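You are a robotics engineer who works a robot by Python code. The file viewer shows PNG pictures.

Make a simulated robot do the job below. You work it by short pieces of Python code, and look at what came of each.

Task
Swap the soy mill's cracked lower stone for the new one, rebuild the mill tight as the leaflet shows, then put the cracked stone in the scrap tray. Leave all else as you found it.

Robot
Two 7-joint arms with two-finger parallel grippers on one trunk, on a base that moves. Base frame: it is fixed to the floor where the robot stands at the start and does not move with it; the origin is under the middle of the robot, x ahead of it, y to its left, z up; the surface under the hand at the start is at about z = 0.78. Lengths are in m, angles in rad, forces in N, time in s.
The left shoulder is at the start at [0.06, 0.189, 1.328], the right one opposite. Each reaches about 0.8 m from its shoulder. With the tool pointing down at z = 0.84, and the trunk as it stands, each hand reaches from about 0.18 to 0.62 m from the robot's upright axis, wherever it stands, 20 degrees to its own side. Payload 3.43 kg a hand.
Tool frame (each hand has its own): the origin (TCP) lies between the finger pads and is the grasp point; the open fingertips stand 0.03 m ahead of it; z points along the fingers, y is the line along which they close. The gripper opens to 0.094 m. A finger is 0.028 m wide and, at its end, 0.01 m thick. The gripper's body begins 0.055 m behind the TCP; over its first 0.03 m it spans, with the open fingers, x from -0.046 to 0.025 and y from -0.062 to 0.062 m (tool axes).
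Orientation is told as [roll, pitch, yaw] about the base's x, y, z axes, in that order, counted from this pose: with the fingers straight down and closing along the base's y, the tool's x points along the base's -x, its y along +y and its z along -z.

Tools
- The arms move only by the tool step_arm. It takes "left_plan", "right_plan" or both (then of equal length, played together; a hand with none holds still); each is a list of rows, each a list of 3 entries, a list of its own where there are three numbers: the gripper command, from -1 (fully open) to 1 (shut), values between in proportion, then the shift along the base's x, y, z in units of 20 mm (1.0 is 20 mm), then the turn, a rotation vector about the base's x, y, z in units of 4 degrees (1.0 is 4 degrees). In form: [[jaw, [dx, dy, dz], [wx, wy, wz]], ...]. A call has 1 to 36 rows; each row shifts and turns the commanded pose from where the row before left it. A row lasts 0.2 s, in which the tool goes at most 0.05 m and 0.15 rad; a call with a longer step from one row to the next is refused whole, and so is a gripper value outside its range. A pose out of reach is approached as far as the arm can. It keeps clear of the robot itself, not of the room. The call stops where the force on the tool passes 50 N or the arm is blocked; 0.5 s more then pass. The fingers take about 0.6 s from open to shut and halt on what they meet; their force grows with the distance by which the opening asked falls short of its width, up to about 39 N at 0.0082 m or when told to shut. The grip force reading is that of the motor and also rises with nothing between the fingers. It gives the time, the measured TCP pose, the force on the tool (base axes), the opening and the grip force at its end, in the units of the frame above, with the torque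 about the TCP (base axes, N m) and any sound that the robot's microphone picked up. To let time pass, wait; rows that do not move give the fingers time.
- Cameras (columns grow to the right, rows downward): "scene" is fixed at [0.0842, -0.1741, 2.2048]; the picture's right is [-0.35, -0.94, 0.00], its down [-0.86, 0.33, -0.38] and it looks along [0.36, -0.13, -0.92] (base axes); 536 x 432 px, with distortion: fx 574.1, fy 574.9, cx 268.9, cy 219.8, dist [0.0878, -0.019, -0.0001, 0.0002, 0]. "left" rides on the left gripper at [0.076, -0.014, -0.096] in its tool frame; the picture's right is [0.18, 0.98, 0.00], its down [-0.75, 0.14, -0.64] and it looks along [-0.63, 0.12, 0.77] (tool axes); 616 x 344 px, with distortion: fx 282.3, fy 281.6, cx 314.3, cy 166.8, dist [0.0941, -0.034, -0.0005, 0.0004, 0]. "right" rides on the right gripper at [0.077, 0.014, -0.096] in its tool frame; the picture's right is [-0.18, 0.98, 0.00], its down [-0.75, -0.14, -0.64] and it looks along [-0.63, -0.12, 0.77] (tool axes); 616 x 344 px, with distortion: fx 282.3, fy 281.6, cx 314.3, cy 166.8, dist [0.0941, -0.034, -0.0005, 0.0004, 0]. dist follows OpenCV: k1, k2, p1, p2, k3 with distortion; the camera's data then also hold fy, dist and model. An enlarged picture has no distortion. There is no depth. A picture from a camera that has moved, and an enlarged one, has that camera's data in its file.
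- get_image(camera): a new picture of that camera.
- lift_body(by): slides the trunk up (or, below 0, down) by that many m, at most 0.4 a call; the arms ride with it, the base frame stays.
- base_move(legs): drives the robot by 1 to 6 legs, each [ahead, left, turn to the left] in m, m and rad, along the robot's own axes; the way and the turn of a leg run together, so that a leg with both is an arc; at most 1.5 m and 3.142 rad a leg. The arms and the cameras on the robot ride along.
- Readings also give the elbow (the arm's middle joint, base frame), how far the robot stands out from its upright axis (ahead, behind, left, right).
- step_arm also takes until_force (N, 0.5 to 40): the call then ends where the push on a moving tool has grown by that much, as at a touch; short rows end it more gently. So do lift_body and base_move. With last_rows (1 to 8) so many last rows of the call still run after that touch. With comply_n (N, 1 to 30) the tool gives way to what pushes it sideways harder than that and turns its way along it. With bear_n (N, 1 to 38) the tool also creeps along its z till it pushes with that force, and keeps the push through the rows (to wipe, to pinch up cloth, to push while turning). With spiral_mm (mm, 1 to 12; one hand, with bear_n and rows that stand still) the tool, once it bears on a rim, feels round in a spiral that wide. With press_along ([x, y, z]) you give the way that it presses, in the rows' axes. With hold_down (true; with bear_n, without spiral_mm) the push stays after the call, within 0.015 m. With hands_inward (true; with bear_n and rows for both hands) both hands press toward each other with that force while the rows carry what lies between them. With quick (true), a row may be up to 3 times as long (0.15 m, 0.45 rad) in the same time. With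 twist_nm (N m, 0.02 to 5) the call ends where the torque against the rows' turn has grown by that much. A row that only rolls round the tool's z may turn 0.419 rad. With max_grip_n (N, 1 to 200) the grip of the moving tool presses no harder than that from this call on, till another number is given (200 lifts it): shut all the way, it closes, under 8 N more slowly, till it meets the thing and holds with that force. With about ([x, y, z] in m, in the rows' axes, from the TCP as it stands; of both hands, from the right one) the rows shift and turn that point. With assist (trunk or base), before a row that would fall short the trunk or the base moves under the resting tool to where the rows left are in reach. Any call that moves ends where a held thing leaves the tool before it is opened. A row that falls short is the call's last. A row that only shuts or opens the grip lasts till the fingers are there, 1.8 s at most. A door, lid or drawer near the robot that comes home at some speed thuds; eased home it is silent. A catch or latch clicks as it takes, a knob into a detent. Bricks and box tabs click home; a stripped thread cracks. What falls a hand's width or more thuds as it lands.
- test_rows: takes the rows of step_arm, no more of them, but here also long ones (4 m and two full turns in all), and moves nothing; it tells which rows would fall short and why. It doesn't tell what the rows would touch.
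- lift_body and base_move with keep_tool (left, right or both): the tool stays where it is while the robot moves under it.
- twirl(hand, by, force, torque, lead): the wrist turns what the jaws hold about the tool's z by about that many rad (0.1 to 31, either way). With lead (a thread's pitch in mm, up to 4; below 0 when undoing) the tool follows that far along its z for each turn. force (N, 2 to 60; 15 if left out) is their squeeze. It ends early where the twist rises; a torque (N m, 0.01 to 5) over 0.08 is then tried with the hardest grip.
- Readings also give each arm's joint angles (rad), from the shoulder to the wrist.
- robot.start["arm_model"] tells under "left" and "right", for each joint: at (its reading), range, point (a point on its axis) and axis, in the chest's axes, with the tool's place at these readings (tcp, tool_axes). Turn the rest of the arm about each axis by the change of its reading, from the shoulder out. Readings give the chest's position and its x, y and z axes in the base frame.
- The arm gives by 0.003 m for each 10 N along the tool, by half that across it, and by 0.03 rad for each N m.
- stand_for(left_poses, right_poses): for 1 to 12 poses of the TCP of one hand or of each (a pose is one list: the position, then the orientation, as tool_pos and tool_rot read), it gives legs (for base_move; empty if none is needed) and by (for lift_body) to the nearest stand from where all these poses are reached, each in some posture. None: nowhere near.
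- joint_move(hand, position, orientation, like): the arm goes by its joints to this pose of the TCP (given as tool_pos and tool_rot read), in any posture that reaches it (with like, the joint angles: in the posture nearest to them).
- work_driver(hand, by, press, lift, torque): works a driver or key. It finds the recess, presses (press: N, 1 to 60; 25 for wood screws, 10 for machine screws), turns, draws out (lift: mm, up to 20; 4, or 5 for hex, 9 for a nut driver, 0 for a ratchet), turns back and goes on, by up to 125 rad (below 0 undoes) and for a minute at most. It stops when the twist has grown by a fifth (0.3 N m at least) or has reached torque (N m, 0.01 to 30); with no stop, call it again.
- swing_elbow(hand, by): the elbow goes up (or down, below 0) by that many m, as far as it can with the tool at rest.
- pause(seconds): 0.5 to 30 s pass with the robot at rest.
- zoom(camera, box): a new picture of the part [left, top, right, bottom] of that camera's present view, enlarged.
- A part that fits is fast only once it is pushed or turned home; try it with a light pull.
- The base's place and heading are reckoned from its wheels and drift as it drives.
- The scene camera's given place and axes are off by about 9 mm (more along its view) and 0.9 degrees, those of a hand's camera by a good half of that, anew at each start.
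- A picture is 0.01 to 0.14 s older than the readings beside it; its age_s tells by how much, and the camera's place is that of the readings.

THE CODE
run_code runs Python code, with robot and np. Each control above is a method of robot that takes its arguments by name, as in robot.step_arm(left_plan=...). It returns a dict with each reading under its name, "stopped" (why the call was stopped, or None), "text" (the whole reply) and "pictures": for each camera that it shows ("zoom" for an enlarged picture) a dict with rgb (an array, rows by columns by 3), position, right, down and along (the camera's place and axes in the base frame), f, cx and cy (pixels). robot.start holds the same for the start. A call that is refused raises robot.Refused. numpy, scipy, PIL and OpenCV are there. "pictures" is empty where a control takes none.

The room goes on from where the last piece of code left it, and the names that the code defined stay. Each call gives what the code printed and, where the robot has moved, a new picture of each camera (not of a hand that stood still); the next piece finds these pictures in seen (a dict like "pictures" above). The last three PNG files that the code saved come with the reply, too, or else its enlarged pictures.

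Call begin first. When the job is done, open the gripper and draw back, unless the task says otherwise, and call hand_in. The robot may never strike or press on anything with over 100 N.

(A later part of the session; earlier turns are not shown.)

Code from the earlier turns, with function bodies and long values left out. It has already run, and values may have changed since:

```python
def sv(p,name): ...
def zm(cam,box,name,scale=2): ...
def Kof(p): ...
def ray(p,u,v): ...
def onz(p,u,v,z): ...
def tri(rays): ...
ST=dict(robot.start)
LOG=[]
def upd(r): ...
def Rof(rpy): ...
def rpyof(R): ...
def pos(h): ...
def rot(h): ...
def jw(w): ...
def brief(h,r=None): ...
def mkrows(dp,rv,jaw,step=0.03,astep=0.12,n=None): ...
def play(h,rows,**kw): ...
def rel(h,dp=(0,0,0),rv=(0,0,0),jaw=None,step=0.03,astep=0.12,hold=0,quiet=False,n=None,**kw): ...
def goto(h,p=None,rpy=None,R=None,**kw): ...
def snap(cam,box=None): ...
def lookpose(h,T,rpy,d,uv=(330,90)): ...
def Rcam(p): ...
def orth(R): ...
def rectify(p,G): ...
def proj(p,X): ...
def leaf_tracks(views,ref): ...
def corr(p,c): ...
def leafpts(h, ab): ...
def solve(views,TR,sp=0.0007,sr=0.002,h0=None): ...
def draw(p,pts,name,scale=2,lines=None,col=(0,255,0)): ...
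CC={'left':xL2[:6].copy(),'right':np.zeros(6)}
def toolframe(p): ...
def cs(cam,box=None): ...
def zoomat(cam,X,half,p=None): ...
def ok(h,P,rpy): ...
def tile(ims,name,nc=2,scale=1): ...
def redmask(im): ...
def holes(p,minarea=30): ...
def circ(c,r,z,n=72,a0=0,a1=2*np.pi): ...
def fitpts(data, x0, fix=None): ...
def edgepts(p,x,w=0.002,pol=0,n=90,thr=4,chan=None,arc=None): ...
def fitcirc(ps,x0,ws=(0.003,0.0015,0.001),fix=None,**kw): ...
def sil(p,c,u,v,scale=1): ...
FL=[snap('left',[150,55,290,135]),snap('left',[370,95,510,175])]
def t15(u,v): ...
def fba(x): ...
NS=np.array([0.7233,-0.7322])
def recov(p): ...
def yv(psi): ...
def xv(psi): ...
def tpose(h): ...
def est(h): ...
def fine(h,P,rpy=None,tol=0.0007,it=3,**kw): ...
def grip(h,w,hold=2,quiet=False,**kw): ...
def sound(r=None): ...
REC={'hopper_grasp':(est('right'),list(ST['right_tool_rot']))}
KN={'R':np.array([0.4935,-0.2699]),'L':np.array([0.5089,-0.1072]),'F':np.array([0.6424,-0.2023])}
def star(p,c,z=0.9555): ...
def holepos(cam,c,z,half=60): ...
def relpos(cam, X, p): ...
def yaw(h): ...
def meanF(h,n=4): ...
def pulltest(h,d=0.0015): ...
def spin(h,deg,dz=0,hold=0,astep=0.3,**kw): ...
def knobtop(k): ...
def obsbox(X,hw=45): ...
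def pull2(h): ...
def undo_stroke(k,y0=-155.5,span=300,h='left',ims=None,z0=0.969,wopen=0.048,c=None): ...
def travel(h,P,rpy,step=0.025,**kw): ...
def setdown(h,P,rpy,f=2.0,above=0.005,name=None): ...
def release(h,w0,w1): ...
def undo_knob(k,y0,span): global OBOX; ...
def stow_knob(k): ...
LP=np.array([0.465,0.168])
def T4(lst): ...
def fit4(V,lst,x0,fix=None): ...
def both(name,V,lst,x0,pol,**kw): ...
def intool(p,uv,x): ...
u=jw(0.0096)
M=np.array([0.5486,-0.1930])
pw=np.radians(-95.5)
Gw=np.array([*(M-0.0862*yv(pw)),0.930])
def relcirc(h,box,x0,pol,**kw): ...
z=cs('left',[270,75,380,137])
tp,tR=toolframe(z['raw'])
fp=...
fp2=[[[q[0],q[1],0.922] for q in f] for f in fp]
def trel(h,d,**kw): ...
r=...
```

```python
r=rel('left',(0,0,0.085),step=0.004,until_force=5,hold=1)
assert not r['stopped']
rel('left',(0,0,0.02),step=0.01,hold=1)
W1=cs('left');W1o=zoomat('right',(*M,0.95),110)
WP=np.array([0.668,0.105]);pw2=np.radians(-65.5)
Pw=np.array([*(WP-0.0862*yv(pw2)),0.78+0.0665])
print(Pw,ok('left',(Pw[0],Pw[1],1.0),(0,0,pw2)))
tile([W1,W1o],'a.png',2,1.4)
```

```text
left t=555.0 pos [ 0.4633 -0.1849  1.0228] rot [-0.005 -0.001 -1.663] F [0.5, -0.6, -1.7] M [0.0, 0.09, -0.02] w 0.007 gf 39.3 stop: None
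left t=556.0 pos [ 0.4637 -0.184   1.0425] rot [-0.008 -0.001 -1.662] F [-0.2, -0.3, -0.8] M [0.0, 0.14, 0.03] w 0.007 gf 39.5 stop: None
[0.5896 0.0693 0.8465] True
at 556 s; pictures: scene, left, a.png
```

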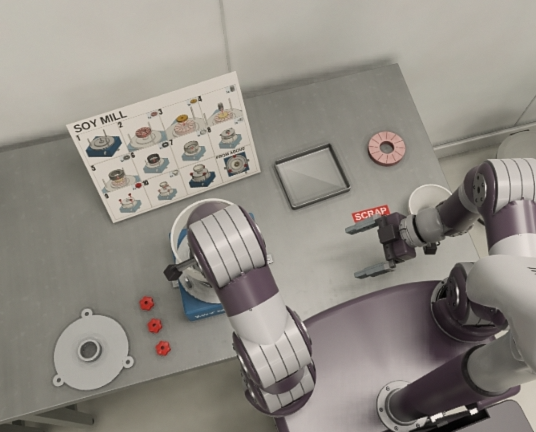

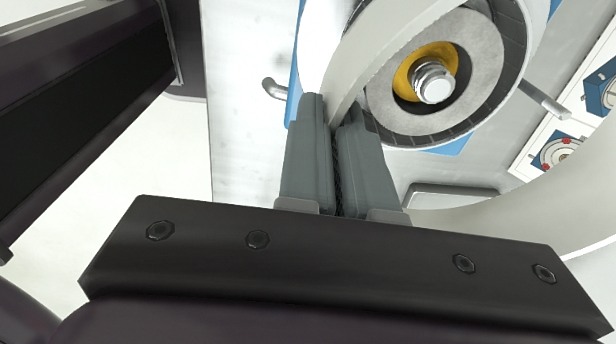

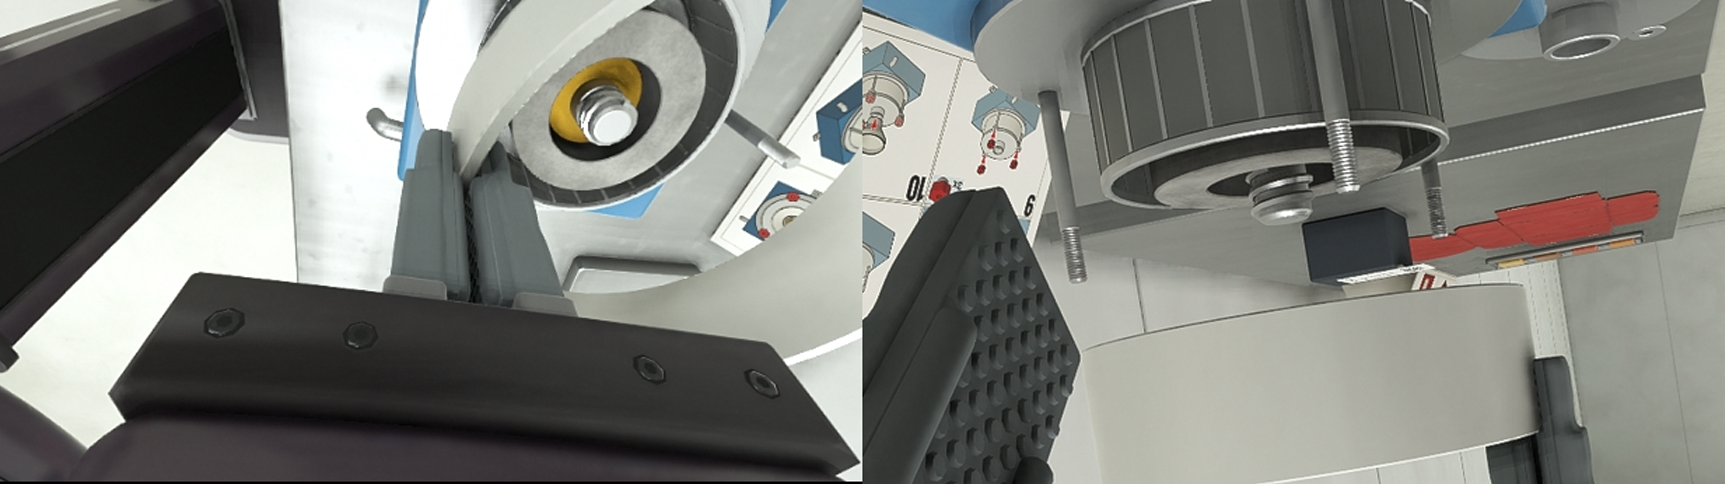

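```python
travel('left',(0.52,0.05,1.04),(0,0,pw2),step=0.02)
travel('left',(Pw[0],Pw[1],0.95),(0,0,pw2),step=0.02)
r=setdown('left',Pw,(0,0,pw2),f=2.5,above=0.007)
print(meanF('left'))
```

```text
fine left err mm [0.7258 0.2389 0.87  ] rot [-0.001, 0.003, -1.147] F [-0.6, -0.7, -1.1] j [0.642, 1.178, 0.326, 1.086, -0.002, 0.552, -1.787]
(array([ 0.2, -0.5, -1.6]), array([-0.06,  0.09,  0.03]))
at 568 s; pictures: scene, left
```

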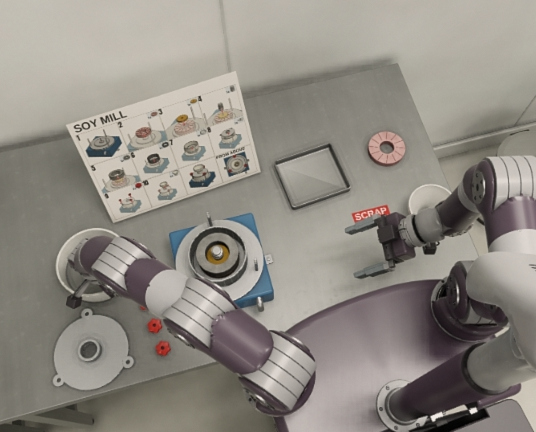

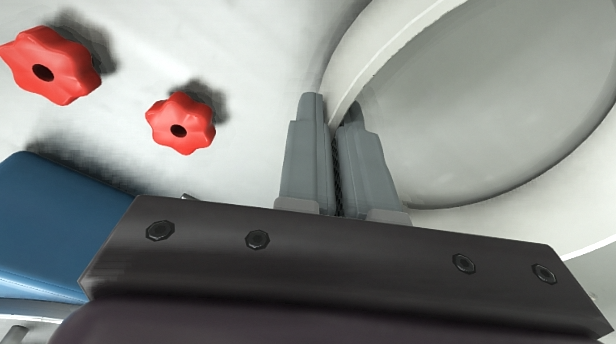

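```python
print(pos('left'))
r=rel('left',(0,0,-0.012),step=0.001,until_force=2.5)
print(meanF('left'))
```

```text
[0.591  0.069  0.8427]
left t=569.5 pos [0.5913 0.0698 0.8388] rot [-0.001  0.001 -1.147] F [0.0, 0.7, -1.3] M [-0.06, 0.12, 0.0] w 0.007 gf 38.9 stop: stopped in row 5 (left hand): the force on the tool changed by as much as was asked; the commanded pose now lies on the row's line, as far along as the tool got
(array([ 0.2, -0.5, -1.2]), array([-0.04,  0.13,  0.01]))
at 570 s; pictures: scene
```

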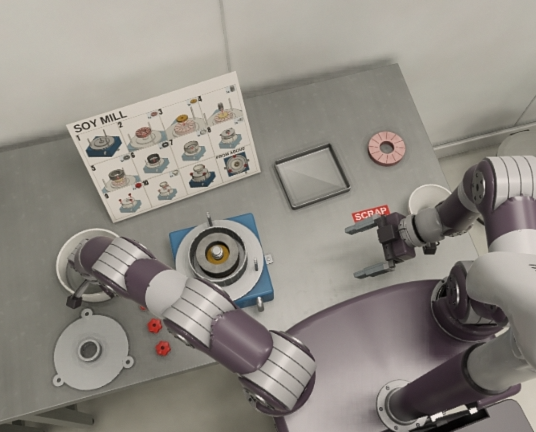

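```python
rel('left',(0,0,-0.001),hold=3)
REC['wall_place']=(est('left'),list(ST['left_tool_rot']))
grip('left',0.012,hold=1,quiet=True);grip('left',0.018,hold=1)
rel('left',(0,0,0.035),step=0.007,quiet=True)
rel('left',(0,0,0.06),step=0.02,hold=1,quiet=True)
p=cs('left');x,e,n=fitcirc([p],[*WP,0.0892,0.834],pol=0,fix={2:0.0892,3:0.834},ws=(0.003,0.0015));print(x,e,n)
draw(p,[],'a.png',2,[circ(x,0.0892,0.834),circ(x,0.0843,0.834)])
travel('left',(0.47,0.05,1.08),(0,0,-0.6),jaw=-1)
```

```text
left t=571.3 pos [0.5912 0.0699 0.8387] rot [ 0.     0.001 -1.147] F [0.8, -0.6, 1.8] M [-0.07, 0.03, 0.02] w 0.0069 gf 38.9 stop: None
left t=573.3 pos [0.5914 0.07   0.8389] rot [-0.005  0.    -1.146] F [0.2, -0.2, 0.4] M [-0.01, 0.02, 0.0] w 0.018 gf 0.0 stop: None
[0.6675 0.1039 0.0892 0.834 ] 0.22 51
at 578 s; pictures: scene, left, a.png
```

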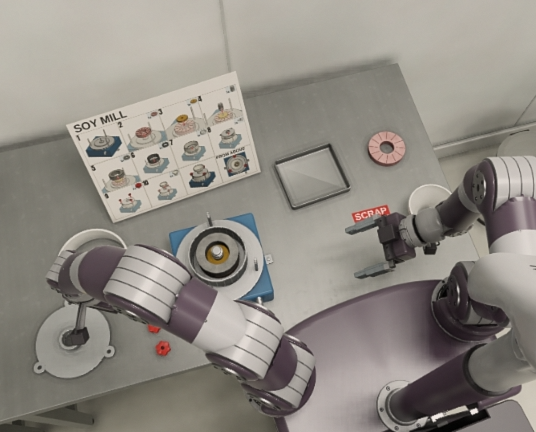

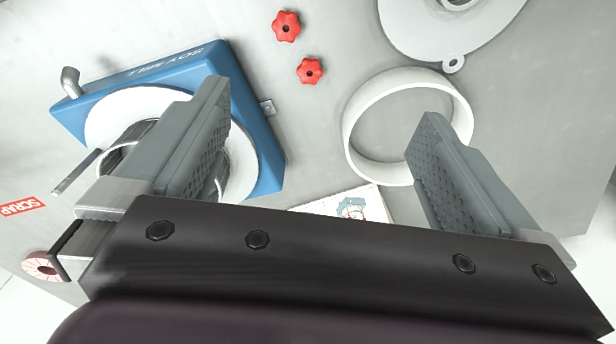

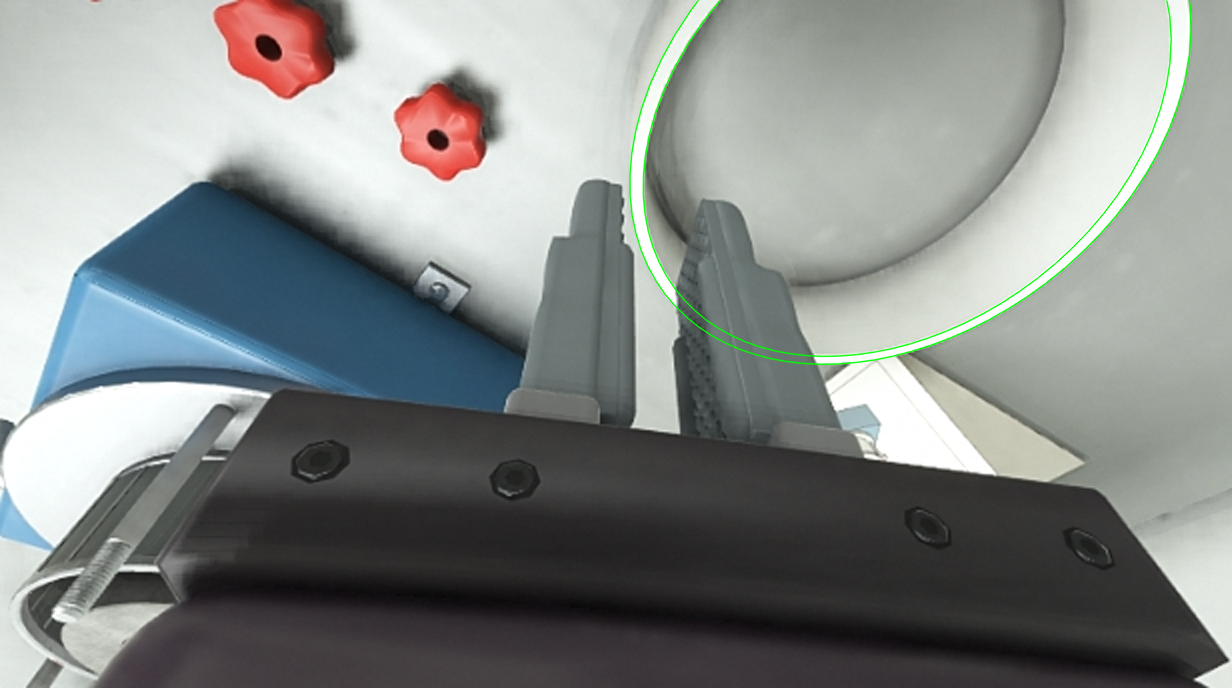

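```python
p=cs('left');print('ear F now',onz(p,454,63,0.788),'expected',LP+KN['F']-M)
import glob
fs=sorted(glob.glob('/workdir/runs/start0/*scene*'));print(fs[-6:])
z=cs('scene',[20,215,200,400]);sv(z,'a.png')
for l in LOG[-12:]: print(l['time'],l['left_tool_pos'],l['left_force'],l['left_moment'],sound(l)[1:])
z=cs('left',[300,0,560,146]);draw(z,[],'b.png',2,[circ(LP,0.089,0.788),circ(LP+KN['F']-M,0.014,0.788)])
```

```text
ear F now [0.6018 0.1919 0.788 ] expected [0.5588 0.1587]
[]
563.6 [0.5893, 0.0682, 0.8538] [0.4, 0.1, -1.0] [-0.03, 0.17, 0.0] []
564.3 [0.5907, 0.0691, 0.855] [-0.6, -0.7, -1.1] [-0.04, 0.09, -0.01] []
567.1 [0.591, 0.069, 0.8425] [-0.1, -1.1, -1.7] [-0.05, 0.12, 0.02] []
568.0 [0.591, 0.069, 0.8427] [0.2, -0.5, -1.6] [-0.06, 0.09, 0.03] []
569.5 [0.5913, 0.0698, 0.8388] [0.0, 0.7, -1.3] [-0.06, 0.12, 0.0] ["stopped in row 5 (left hand): the force on the tool changed by as much as was asked; the commanded pose now lies on the row's line, as far along as the tool got"]
570.4 [0.5913, 0.0699, 0.8389] [0.2, -0.5, -1.2] [-0.04, 0.13, 0.01] []
571.3 [0.5912, 0.0699, 0.8387] [0.8, -0.6, 1.8] [-0.07, 0.03, 0.02] []
572.5 [0.5913, 0.0701, 0.8384] [-0.3, 0.4, -0.5] [-0.01, -0.02, 0.02] []
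573.3 [0.5914, 0.07, 0.8389] [0.2, -0.2, 0.4] [-0.01, 0.02, 0.0] []
574.9 [0.5905, 0.0682, 0.8722] [0.6, -0.4, -0.4] [0.03, 0.0, 0.01] []
576.1 [0.5918, 0.0686, 0.9322] [-0.1, -0.1, 0.1] [-0.01, 0.04, -0.03] []
578.3 [0.4688, 0.0492, 1.0794] [0.4, 0.6, 0.5] [0.04, -0.02, -0.01] []
at 578 s; pictures: a.png, b.png
```

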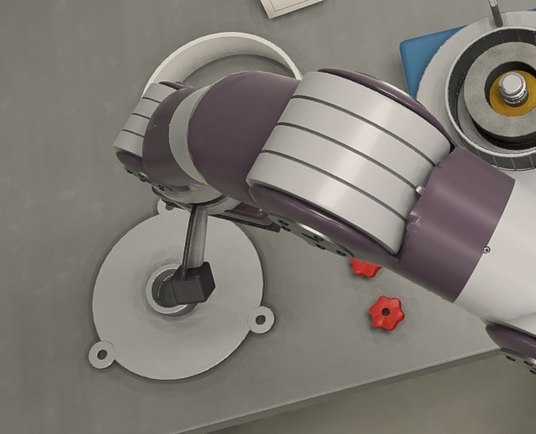

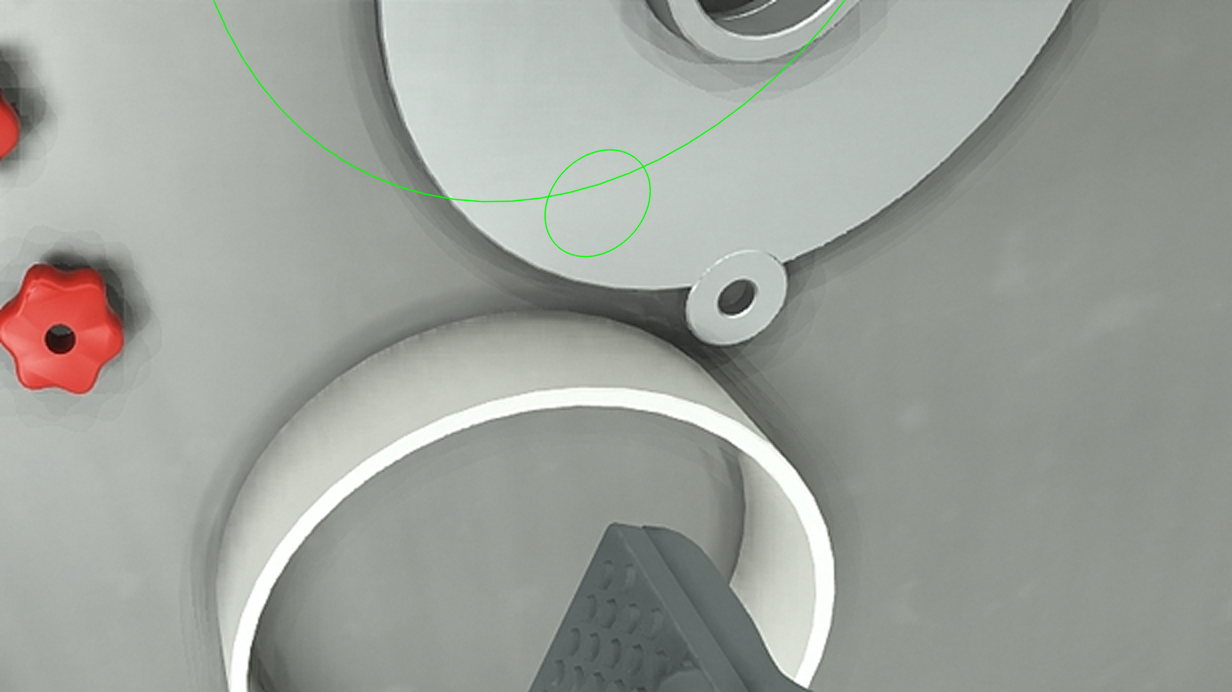

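```python
for rpy,d in [((0,-0.85,1.3),0.62),((0,-0.8,1.25),0.60),((0,-0.8,1.1),0.60)]:
    P=lookpose('right',(*M,0.90),rpy,d,(305,105));print(P)
    if ok('right',P,rpy):
        goto('right',P,rpy,jaw=-1);OBS2=(P,rpy);break
print(ST['right_joint angles'],ST['right_elbow'])
Gs=np.array([*(M-0.067*yv(pw)),0.932])
travel('left',(Gs[0],Gs[1],1.05),(0,0,pw),jaw=jw(0.0100),hold=1)
travel('left',(Gs[0],Gs[1],0.98),(0,0,pw))
fine('left',Gs+[0,0,0.027],(0,0,pw))
d,p,x=relcirc('left',[230,0,616,216],[*M,0.05,0.9236],-1)
draw(p,[],'a.png',2,[circ(M,0.05,0.9236),circ(M,0.0695,0.92),circ(M,0.066,0.92)])
sv(zoomat('right',(*M,0.91),52),'b.png')
```

```text
[ 0.367  -0.6351  1.0458]
    right hand would fall short: row 3 (row 3: the arm would meet the robot's body; short by 0.046 m and 0.017 rad; the last pose is in reach with the trunk moved by 0.05 m; with assist the robot looks for a place from which the rows are in reach)
[ 0.3558 -0.6007  1.0635]
    right hand would fall short: row 2, 3 (row 2: the arm would meet the robot's body; short by 0.021 m and 0.017 rad; the last pose is in reach with the trunk moved by 0.1 m; with assist the robot looks for a place from which the rows are in reach)
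[ 0.297  -0.5673  1.0635]
    right hand would fall short: row 1, 2, 3 (row 1: joint 2, 7 at its end (1 is at the shoulder); short by 0.037 m and 0.07 rad; the last pose is in reach with the trunk moved by 0.15 m; with assist the robot looks for a place from which the rows are in reach)
[0.333, -0.283, 1.55, 1.775, 1.381, 0.92, -3.014] [0.3198, -0.6364, 1.4031]
fine left err mm [ 0.1809 -0.2623  0.3563] rot [0.0, -0.002, -1.667] F [-0.7, 0.3, -0.2] j [0.112, 0.363, 0.712, 1.96, 0.017, 0.105, -1.799]
centre [ 0.5505 -0.1928] in tool mm [ 0.5991 68.5929 35.259 ] 0.29 67
at 585 s; pictures: scene, left, a.png, b.png
```

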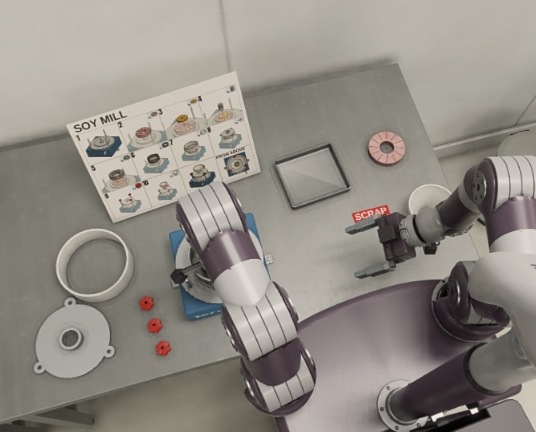

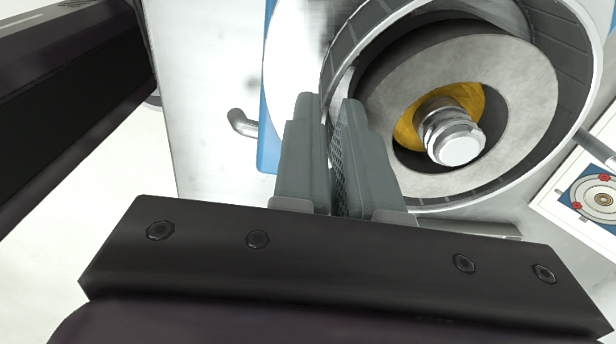

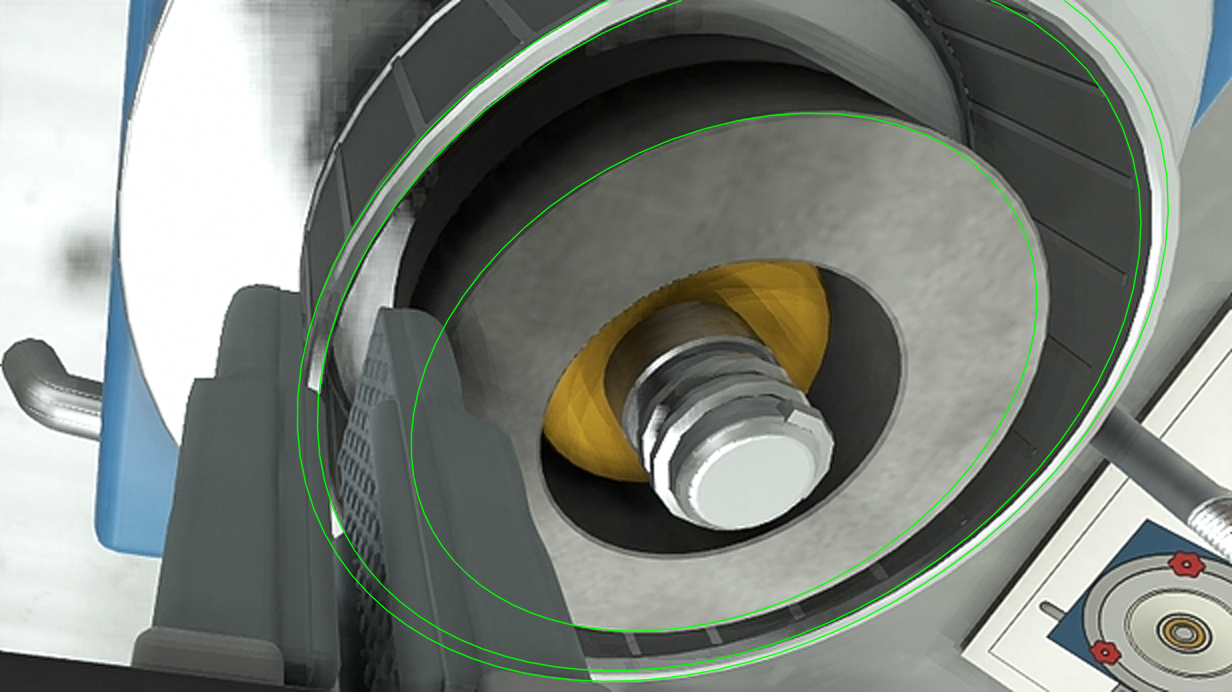

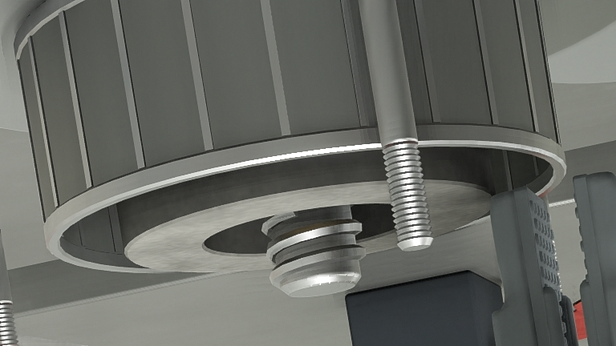

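```python
def relcirc(h,box,x0,pol,fz=False,ws=(0.002,0.001,0.0007),p=None,**kw):
    p=p or cs(h,box);x,e,n=fitcirc([p],x0,pol=pol,fix={2:x0[2],3:x0[3]} if fz else {2:x0[2]},ws=ws,n=180,**kw)
    tp,tR=toolframe(p['raw']);d=tR.T@(np.array([x[0],x[1],x[3]])-tp)
    print('centre',x[[0,1,3]],'in tool mm',d*1000,e,n);return d,p,x
d,p,x=relcirc('left',[230,0,616,216],[0.5505,-0.1928,0.05,0.9236],-1)
d2,p,x2=relcirc('left',[230,0,616,216],[0.5505,-0.1928,0.0293,0.9236],1)
draw(p,[],'a.png',2,[circ(x,0.05,x[3]),circ(x2,0.0293,x2[3]),circ(x,0.0695,x[3]-0.0036),circ(x,0.066,x[3]-0.0036)])
```

```text
centre [ 0.5494 -0.1923  0.9248] in tool mm [ 0.9793 67.4785 34.0928] 0.08 131
centre [ 0.55   -0.1929  0.9236] in tool mm [ 0.4782 68.0868 35.3002] 0.11 177
at 585 s; pictures: a.png
```

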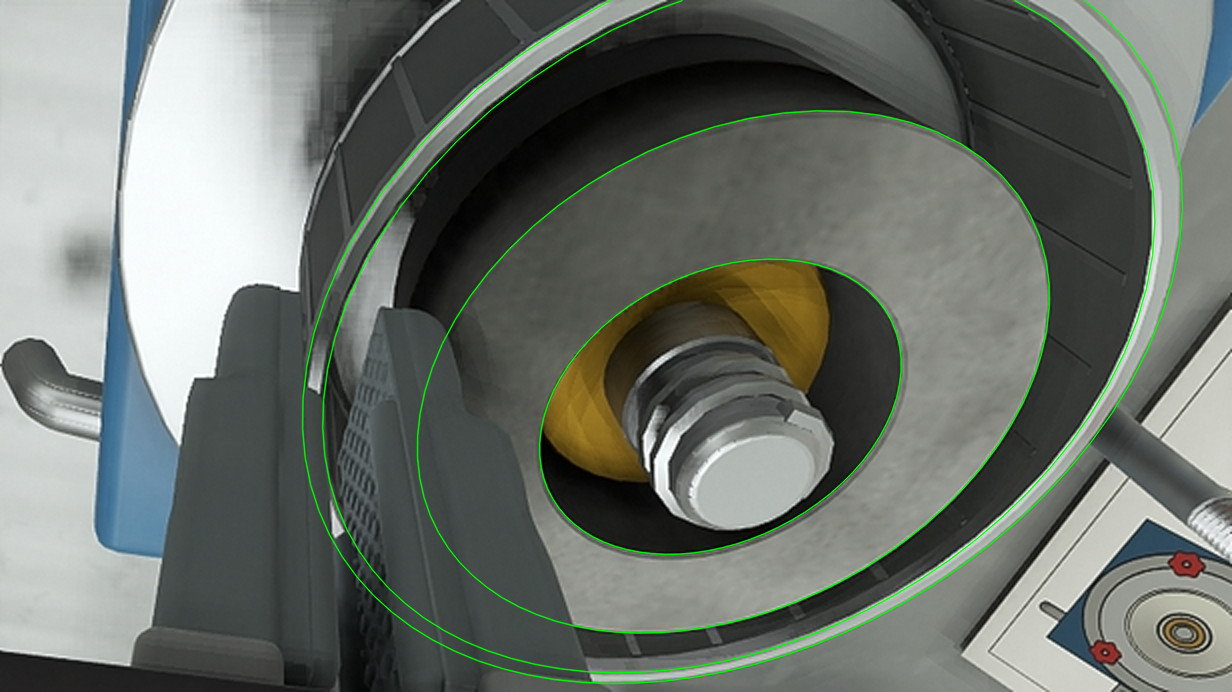

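```python
trel('left',(0.0005,0.0007,0),quiet=True)
r=rel('left',(0,0,-0.026),step=0.003,until_force=3,hold=2)
assert not r['stopped']
grip('left',None,hold=4)
REC['sieve_grasp']=(est('left'),list(ST['left_tool_rot']))
S0=cs('left');S0o=zoomat('right',(*M,0.90),80)
r=rel('left',(0,0,0.012),step=0.002,until_force=8,hold=3)
tile([S0,cs('left'),S0o,zoomat('right',(*M,0.90),80)],'a.png',2,1.4)
print(ok('right',(0.52,-0.70,1.06),(0,0,0)))
```

```text
left t=587.6 pos [ 0.4835 -0.1877  0.9336] rot [ 0.    -0.002 -1.667] F [0.0, -0.4, 0.6] M [-0.03, -0.02, 0.04] w 0.0104 gf 0.0 stop: None
left t=589.0 pos [ 0.4837 -0.1872  0.9338] rot [-0.002 -0.002 -1.666] F [-0.4, 0.2, 0.2] M [0.04, -0.01, 0.04] w 0.0042 gf 39.1 stop: None
left t=591.0 pos [ 0.4838 -0.1871  0.9463] rot [-0.003 -0.002 -1.667] F [0.1, 0.1, -1.3] M [-0.01, 0.09, 0.01] w 0.0042 gf 39.4 stop: None
True
at 591 s; pictures: scene, left, a.png
```

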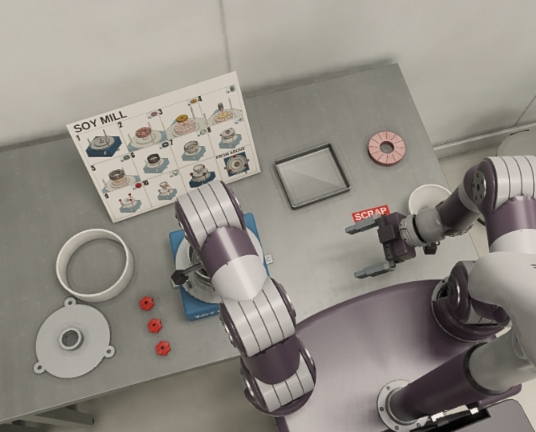

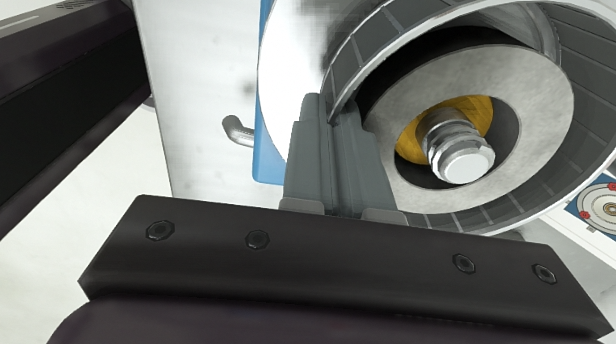

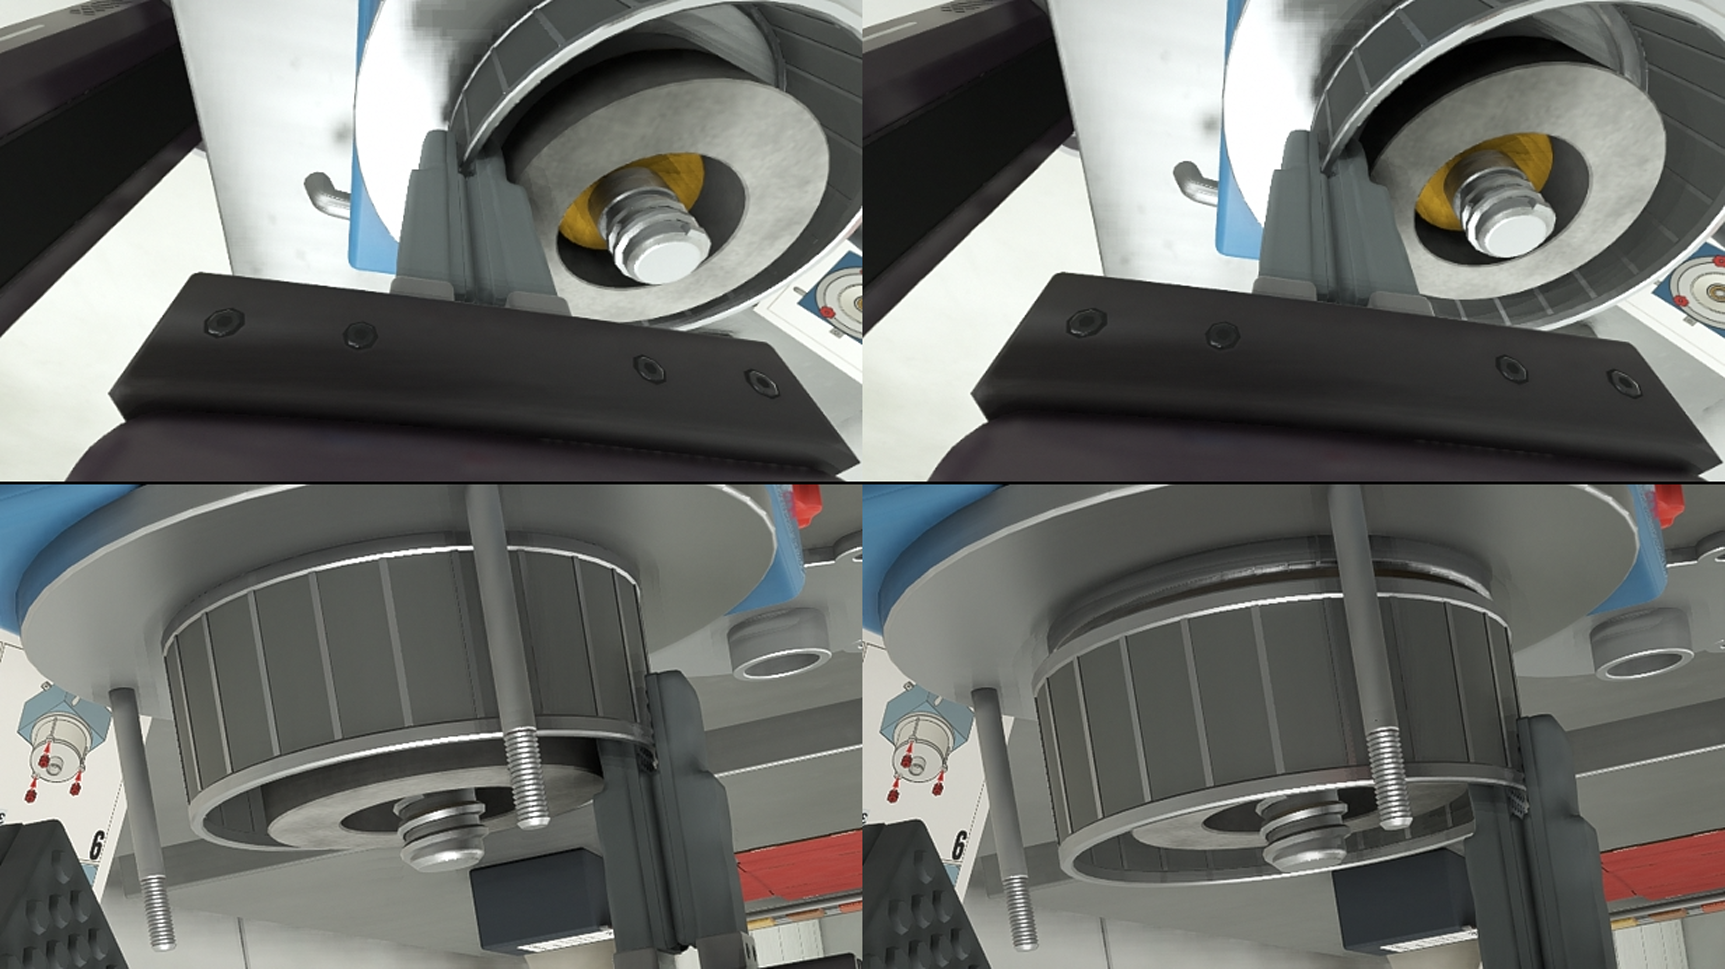

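```python
r=rel('left',(0,0,0.09),step=0.008,until_force=5,hold=1);assert not r['stopped']
US0o=zoomat('right',(*M,0.90),70);draw(US0o,[],'a.png')
travel('right',(0.52,-0.72,1.06),(0,0,0));print(ST['right_joint angles'])
travel('right',(0.45,-0.80,1.06),(0,0,0));print(ST['right_joint angles'])
SP=np.array([0.545,-0.475])
Ps=np.array([*(SP-0.067*yv(pw)),0.78+0.0635])
travel('left',(Ps[0],Ps[1],1.03),(0,0,pw),step=0.02)
r=setdown('left',Ps,(0,0,pw),f=2.5,above=0.005)
print(meanF('left'),ST['left_joint angles'])
```

```text
left t=595.0 pos [ 0.4839 -0.1877  1.0365] rot [-0.003 -0.002 -1.667] F [0.5, 0.4, -1.7] M [0.05, 0.09, -0.02] w 0.0042 gf 38.6 stop: None
[0.375, 0.457, 0.143, 2.105, -0.005, 0.433, -0.372]
[0.703, 0.41, 0.168, 2.157, 0.005, 0.412, -0.71]
fine left err mm [ 0.0465  0.1442 -0.1358] rot [-0.004, 0.002, -1.667] F [-0.1, -0.1, -1.5] j [-0.744, 0.867, 0.696, 1.377, 0.005, 0.204, -0.934]
left t=610.0 pos [ 0.4801 -0.469   0.8421] rot [-0.001  0.002 -1.669] F [0.5, -0.4, -0.8] M [-0.06, -0.01, -0.03] w 0.0042 gf 38.3 stop: stopped in row 8 (left hand): the force on the tool changed by as much as was asked; the commanded pose now lies on the row's line, as far along as the tool got
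(array([-0.5,  0.3,  0.2]), array([-0.07,  0.02,  0.  ])) [-0.744, 0.883, 0.696, 1.367, 0.005, 0.194, -0.932]
at 611 s; pictures: scene, right, left, a.png
```

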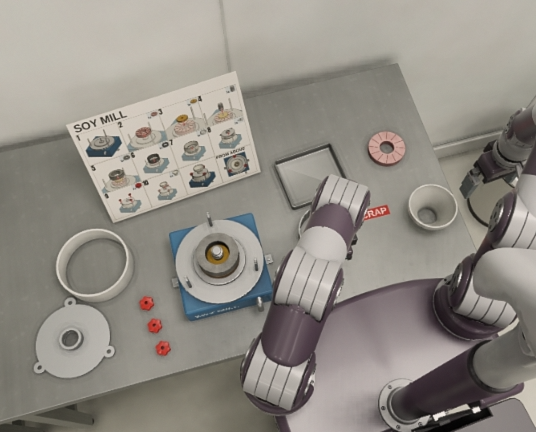

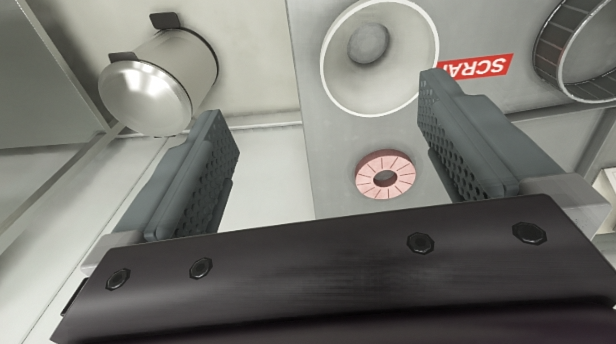

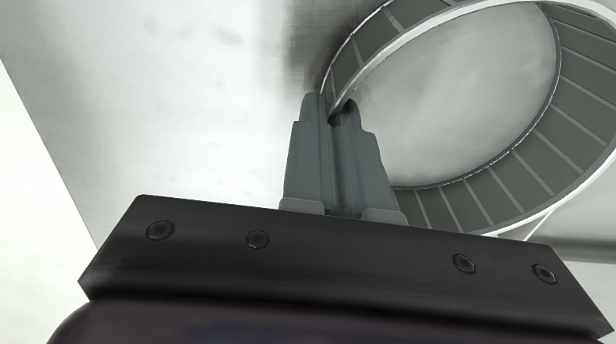

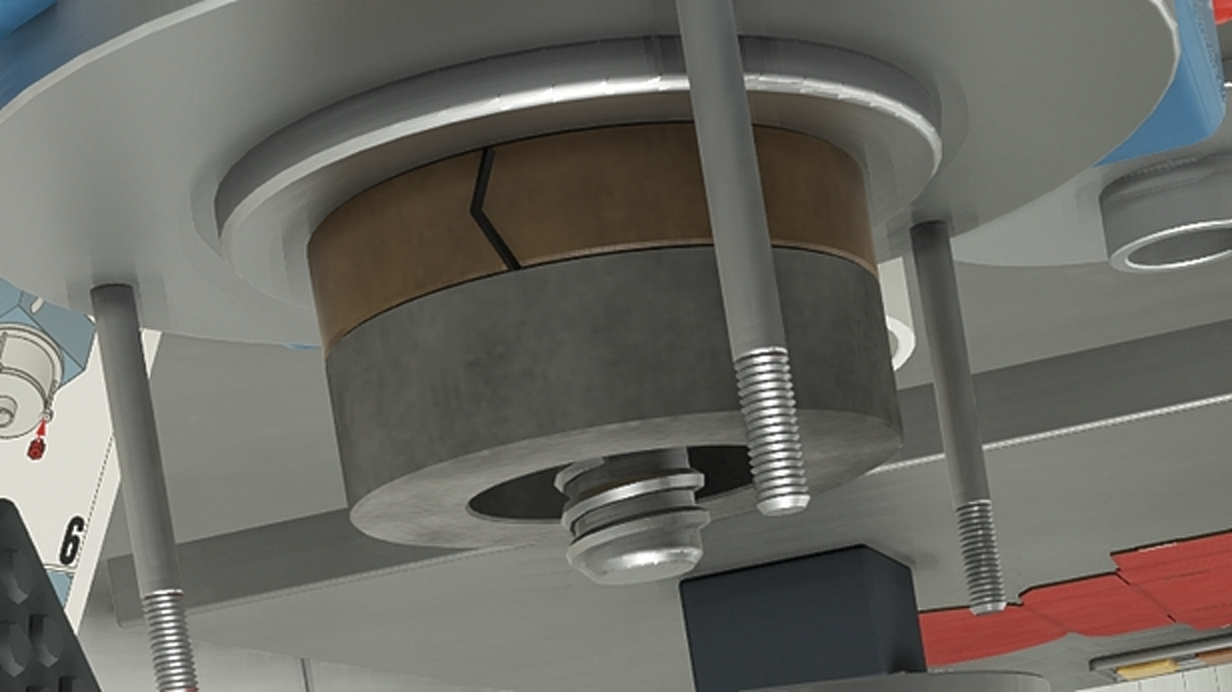

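```python
REC['sieve_place']=(est('left'),list(ST['left_tool_rot']))
grip('left',0.009,hold=1,quiet=True);grip('left',0.018,hold=1,quiet=True)
rel('left',(0,0,0.03),step=0.007,quiet=True)
rel('left',(0,0,0.06),step=0.02,hold=1,quiet=True)
d,p,x=relcirc('left',None,[*SP,0.0695,0.83],0,fz=True,ws=(0.003,0.0015))
draw(p,[],'a.png',2,[circ(x,0.0695,0.83),circ(x,0.066,0.83)])
rel('left',(0,0,0.11),quiet=True)
travel('left',(0.50,-0.2,1.06),(0,0,-0.8),jaw=-1)
for n,uv in [('ustone top',(350,512)),('ustone top',(902,437)),('split',(326,360)),('split',(878,278)),('low bot',(307,255)),('low bot',(864,175)),('disc top',(222,245)),('disc top',(941,150)),('disc bot',(216,205)),('disc bot',(937,105)),('nut core',(566,497)),('nut core',(689,455)),('nut core',(572,540)),('nut core',(700,535)),('fl',(555,480)),('fl',(705,480)),('fl',(561,520)),('fl',(711,518)),('fl',(566,557))]:
    print(n,sil(US0o,M,*uv,2))
```

```text
centre [ 0.5453 -0.4745  0.83  ] in tool mm [  1.0374  66.4021 103.1271] 0.36 107
ustone top [0.0511 0.9241]
ustone top [0.0484 0.9254]
split [0.0509 0.8971]
split [0.0486 0.8969]
low bot [0.0512 0.8784]
low bot [0.049  0.8785]
disc top [0.0654 0.8757]
disc top [0.0632 0.8772]
disc bot [0.0653 0.8687]
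disc bot [0.0638 0.8693]
nut core [0.0129 0.9261]
nut core [0.0101 0.922 ]
nut core [0.0131 0.9339]
nut core [0.0098 0.9364]
fl [0.0143 0.9228]
fl [0.0123 0.9268]
fl [0.0144 0.9301]
fl [0.0122 0.9337]
fl [0.0146 0.9367]
at 619 s; pictures: scene, left, a.png
```

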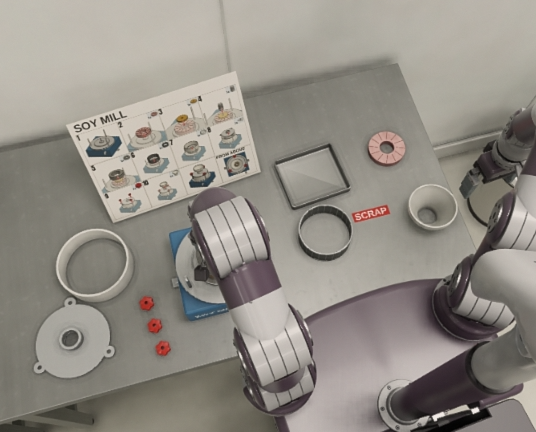

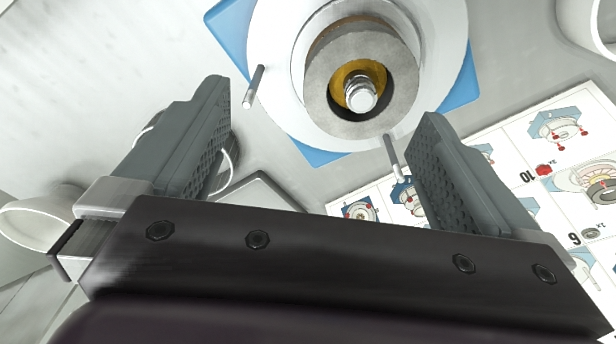

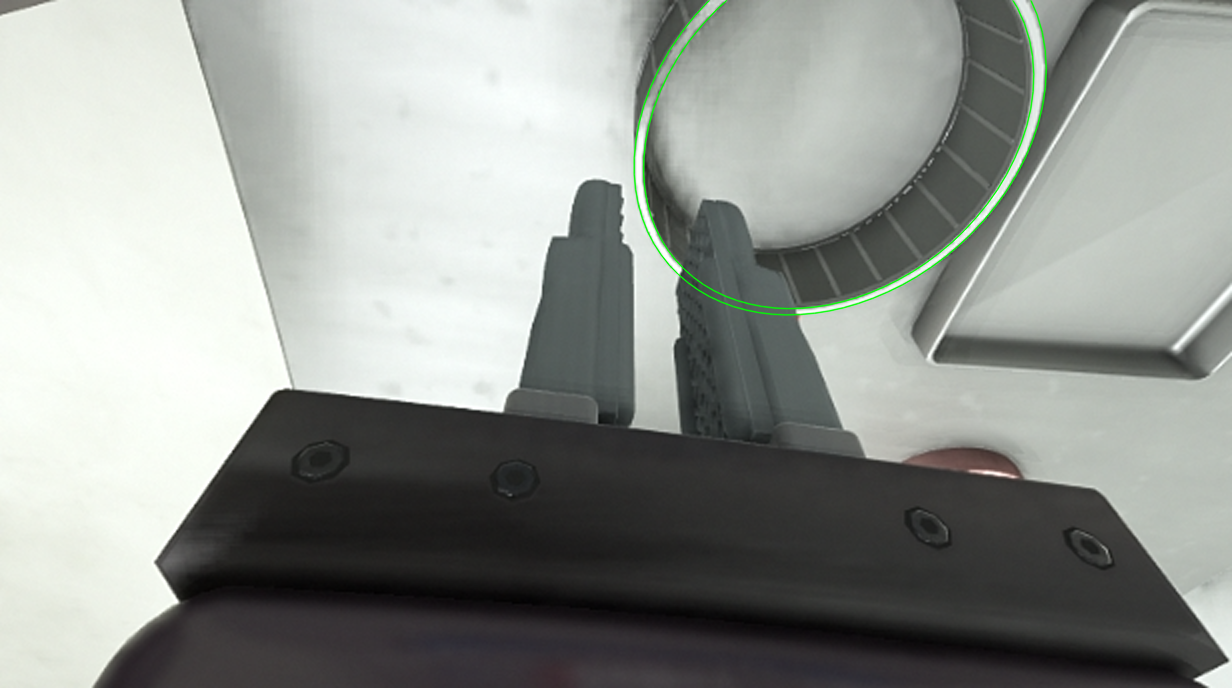

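```python
pn=-2.95
def chordpose(c,psi,d,z): return np.array([*(np.array(c[:2])-(d+0.0135)*xv(psi)),z])
Gn=chordpose(NS,pn,0.0215,0.8125)
travel('right',(0.55,-0.75,1.02),(0,0,-1.5))
travel('right',(0.66,-0.74,0.96),(0,0,pn))
print(ok('right',Gn,(0,0,pn)))
travel('right',Gn+[0,0,0.06],(0,0,pn))
fine('right',Gn+[0,0,0.035],(0,0,pn))
d,p,x=relcirc('right',[170,0,450,157],[*NS,0.02,0.8006],1,chan=(1,0,0),ws=(0.003,0.0015,0.001))
draw(p,[],'a.png',2,[circ(x,0.02,x[3]),circ(x,0.05,x[3])])
```

```text
True
fine right err mm [ 0.6979 -0.201   0.362 ] rot [-0.005, -0.002, -2.953] F [0.4, 0.8, 0.0] j [0.29, 1.382, 0.077, 1.07, 0.007, 0.614, 2.658]
centre [ 0.7239 -0.7331  0.8007] in tool mm [34.7489  0.4458 47.5749] 0.01 127
at 628 s; pictures: scene, right, a.png
```

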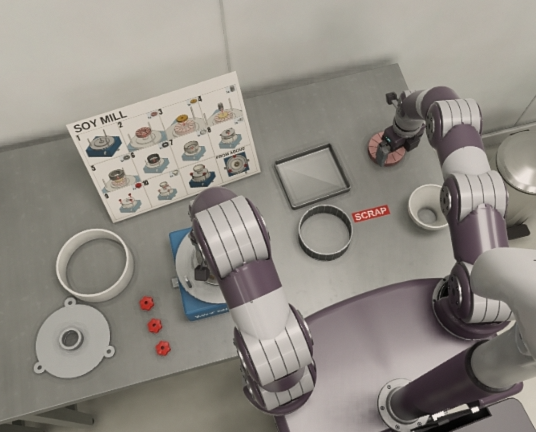

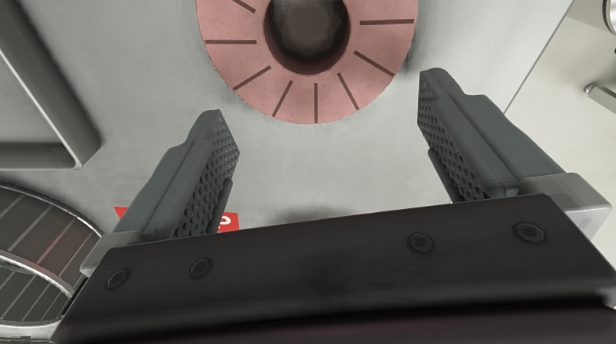

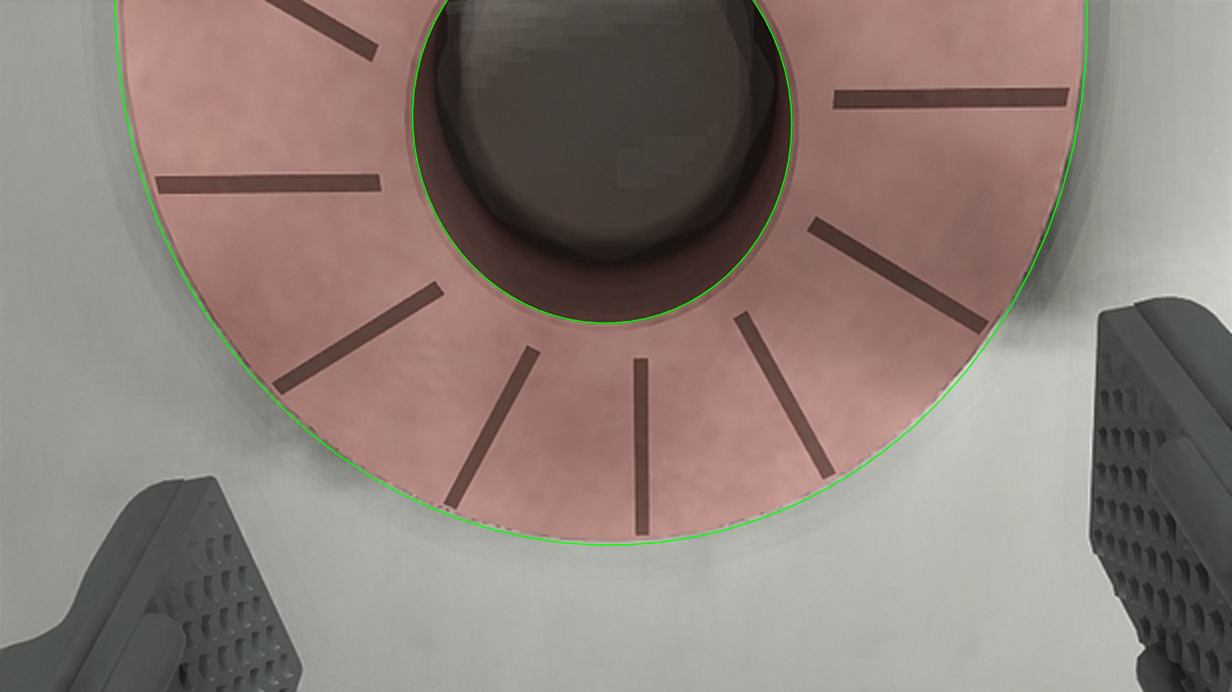

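```python
trel('right',(0,0.0004,0),quiet=True)
r=rel('right',(0,0,-0.035),step=0.004,until_force=3,hold=1)
BX={'right':[200,0,420,123],'left':[220,0,440,123]}
def stonerel(h,z,r=0.02,g=0.031,**kw):
    tp,tR=tpose(h);c=tp+tR@np.array([g,0,0])
    return relcirc(h,BX[h],[c[0],c[1],r,z],1,chan=(1,0,0),ws=(0.003,0.0015,0.001,0.0007),**kw)
d,p,x=stonerel('right',0.8006,g=0.035)
r=trel('right',(d[0]-0.0295,d[1],0),step=0.001,until_force=2,hold=2)
d,p,x=stonerel('right',0.8006)
grip('right',None,hold=5)
d,p2,x=stonerel('right',0.8006)
tile([p,p2],'a.png',2,1.4)
```

```text
right t=630.7 pos [ 0.688  -0.7388  0.8123] rot [-0.005 -0.002 -2.957] F [1.2, -0.7, 0.0] M [-0.02, 0.0, 0.0] w 0.0936 gf 0.0 stop: None
centre [ 0.7248 -0.7317  0.7999] in tool mm [35.8395 -0.2888 13.2951] 0.03 151
right t=632.7 pos [ 0.6966 -0.7367  0.8129] rot [-0.003 -0.002 -2.957] F [-2.3, -1.0, 0.6] M [-0.04, 0.03, -0.04] w 0.0937 gf 1.1 stop: None
centre [ 0.724  -0.7311  0.7996] in tool mm [28.8423  0.4739 13.2374] 0.03 180
right t=634.3 pos [ 0.6968 -0.7367  0.8129] rot [-0.003 -0.003 -2.949] F [-1.7, -1.3, 2.2] M [-0.29, -0.18, -0.1] w 0.0928 gf 36.1 stop: None
centre [ 0.7248 -0.7325  0.8005] in tool mm [29.2705  0.5625 13.2865] 0.03 180
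at 634 s; pictures: scene, right, a.png
```

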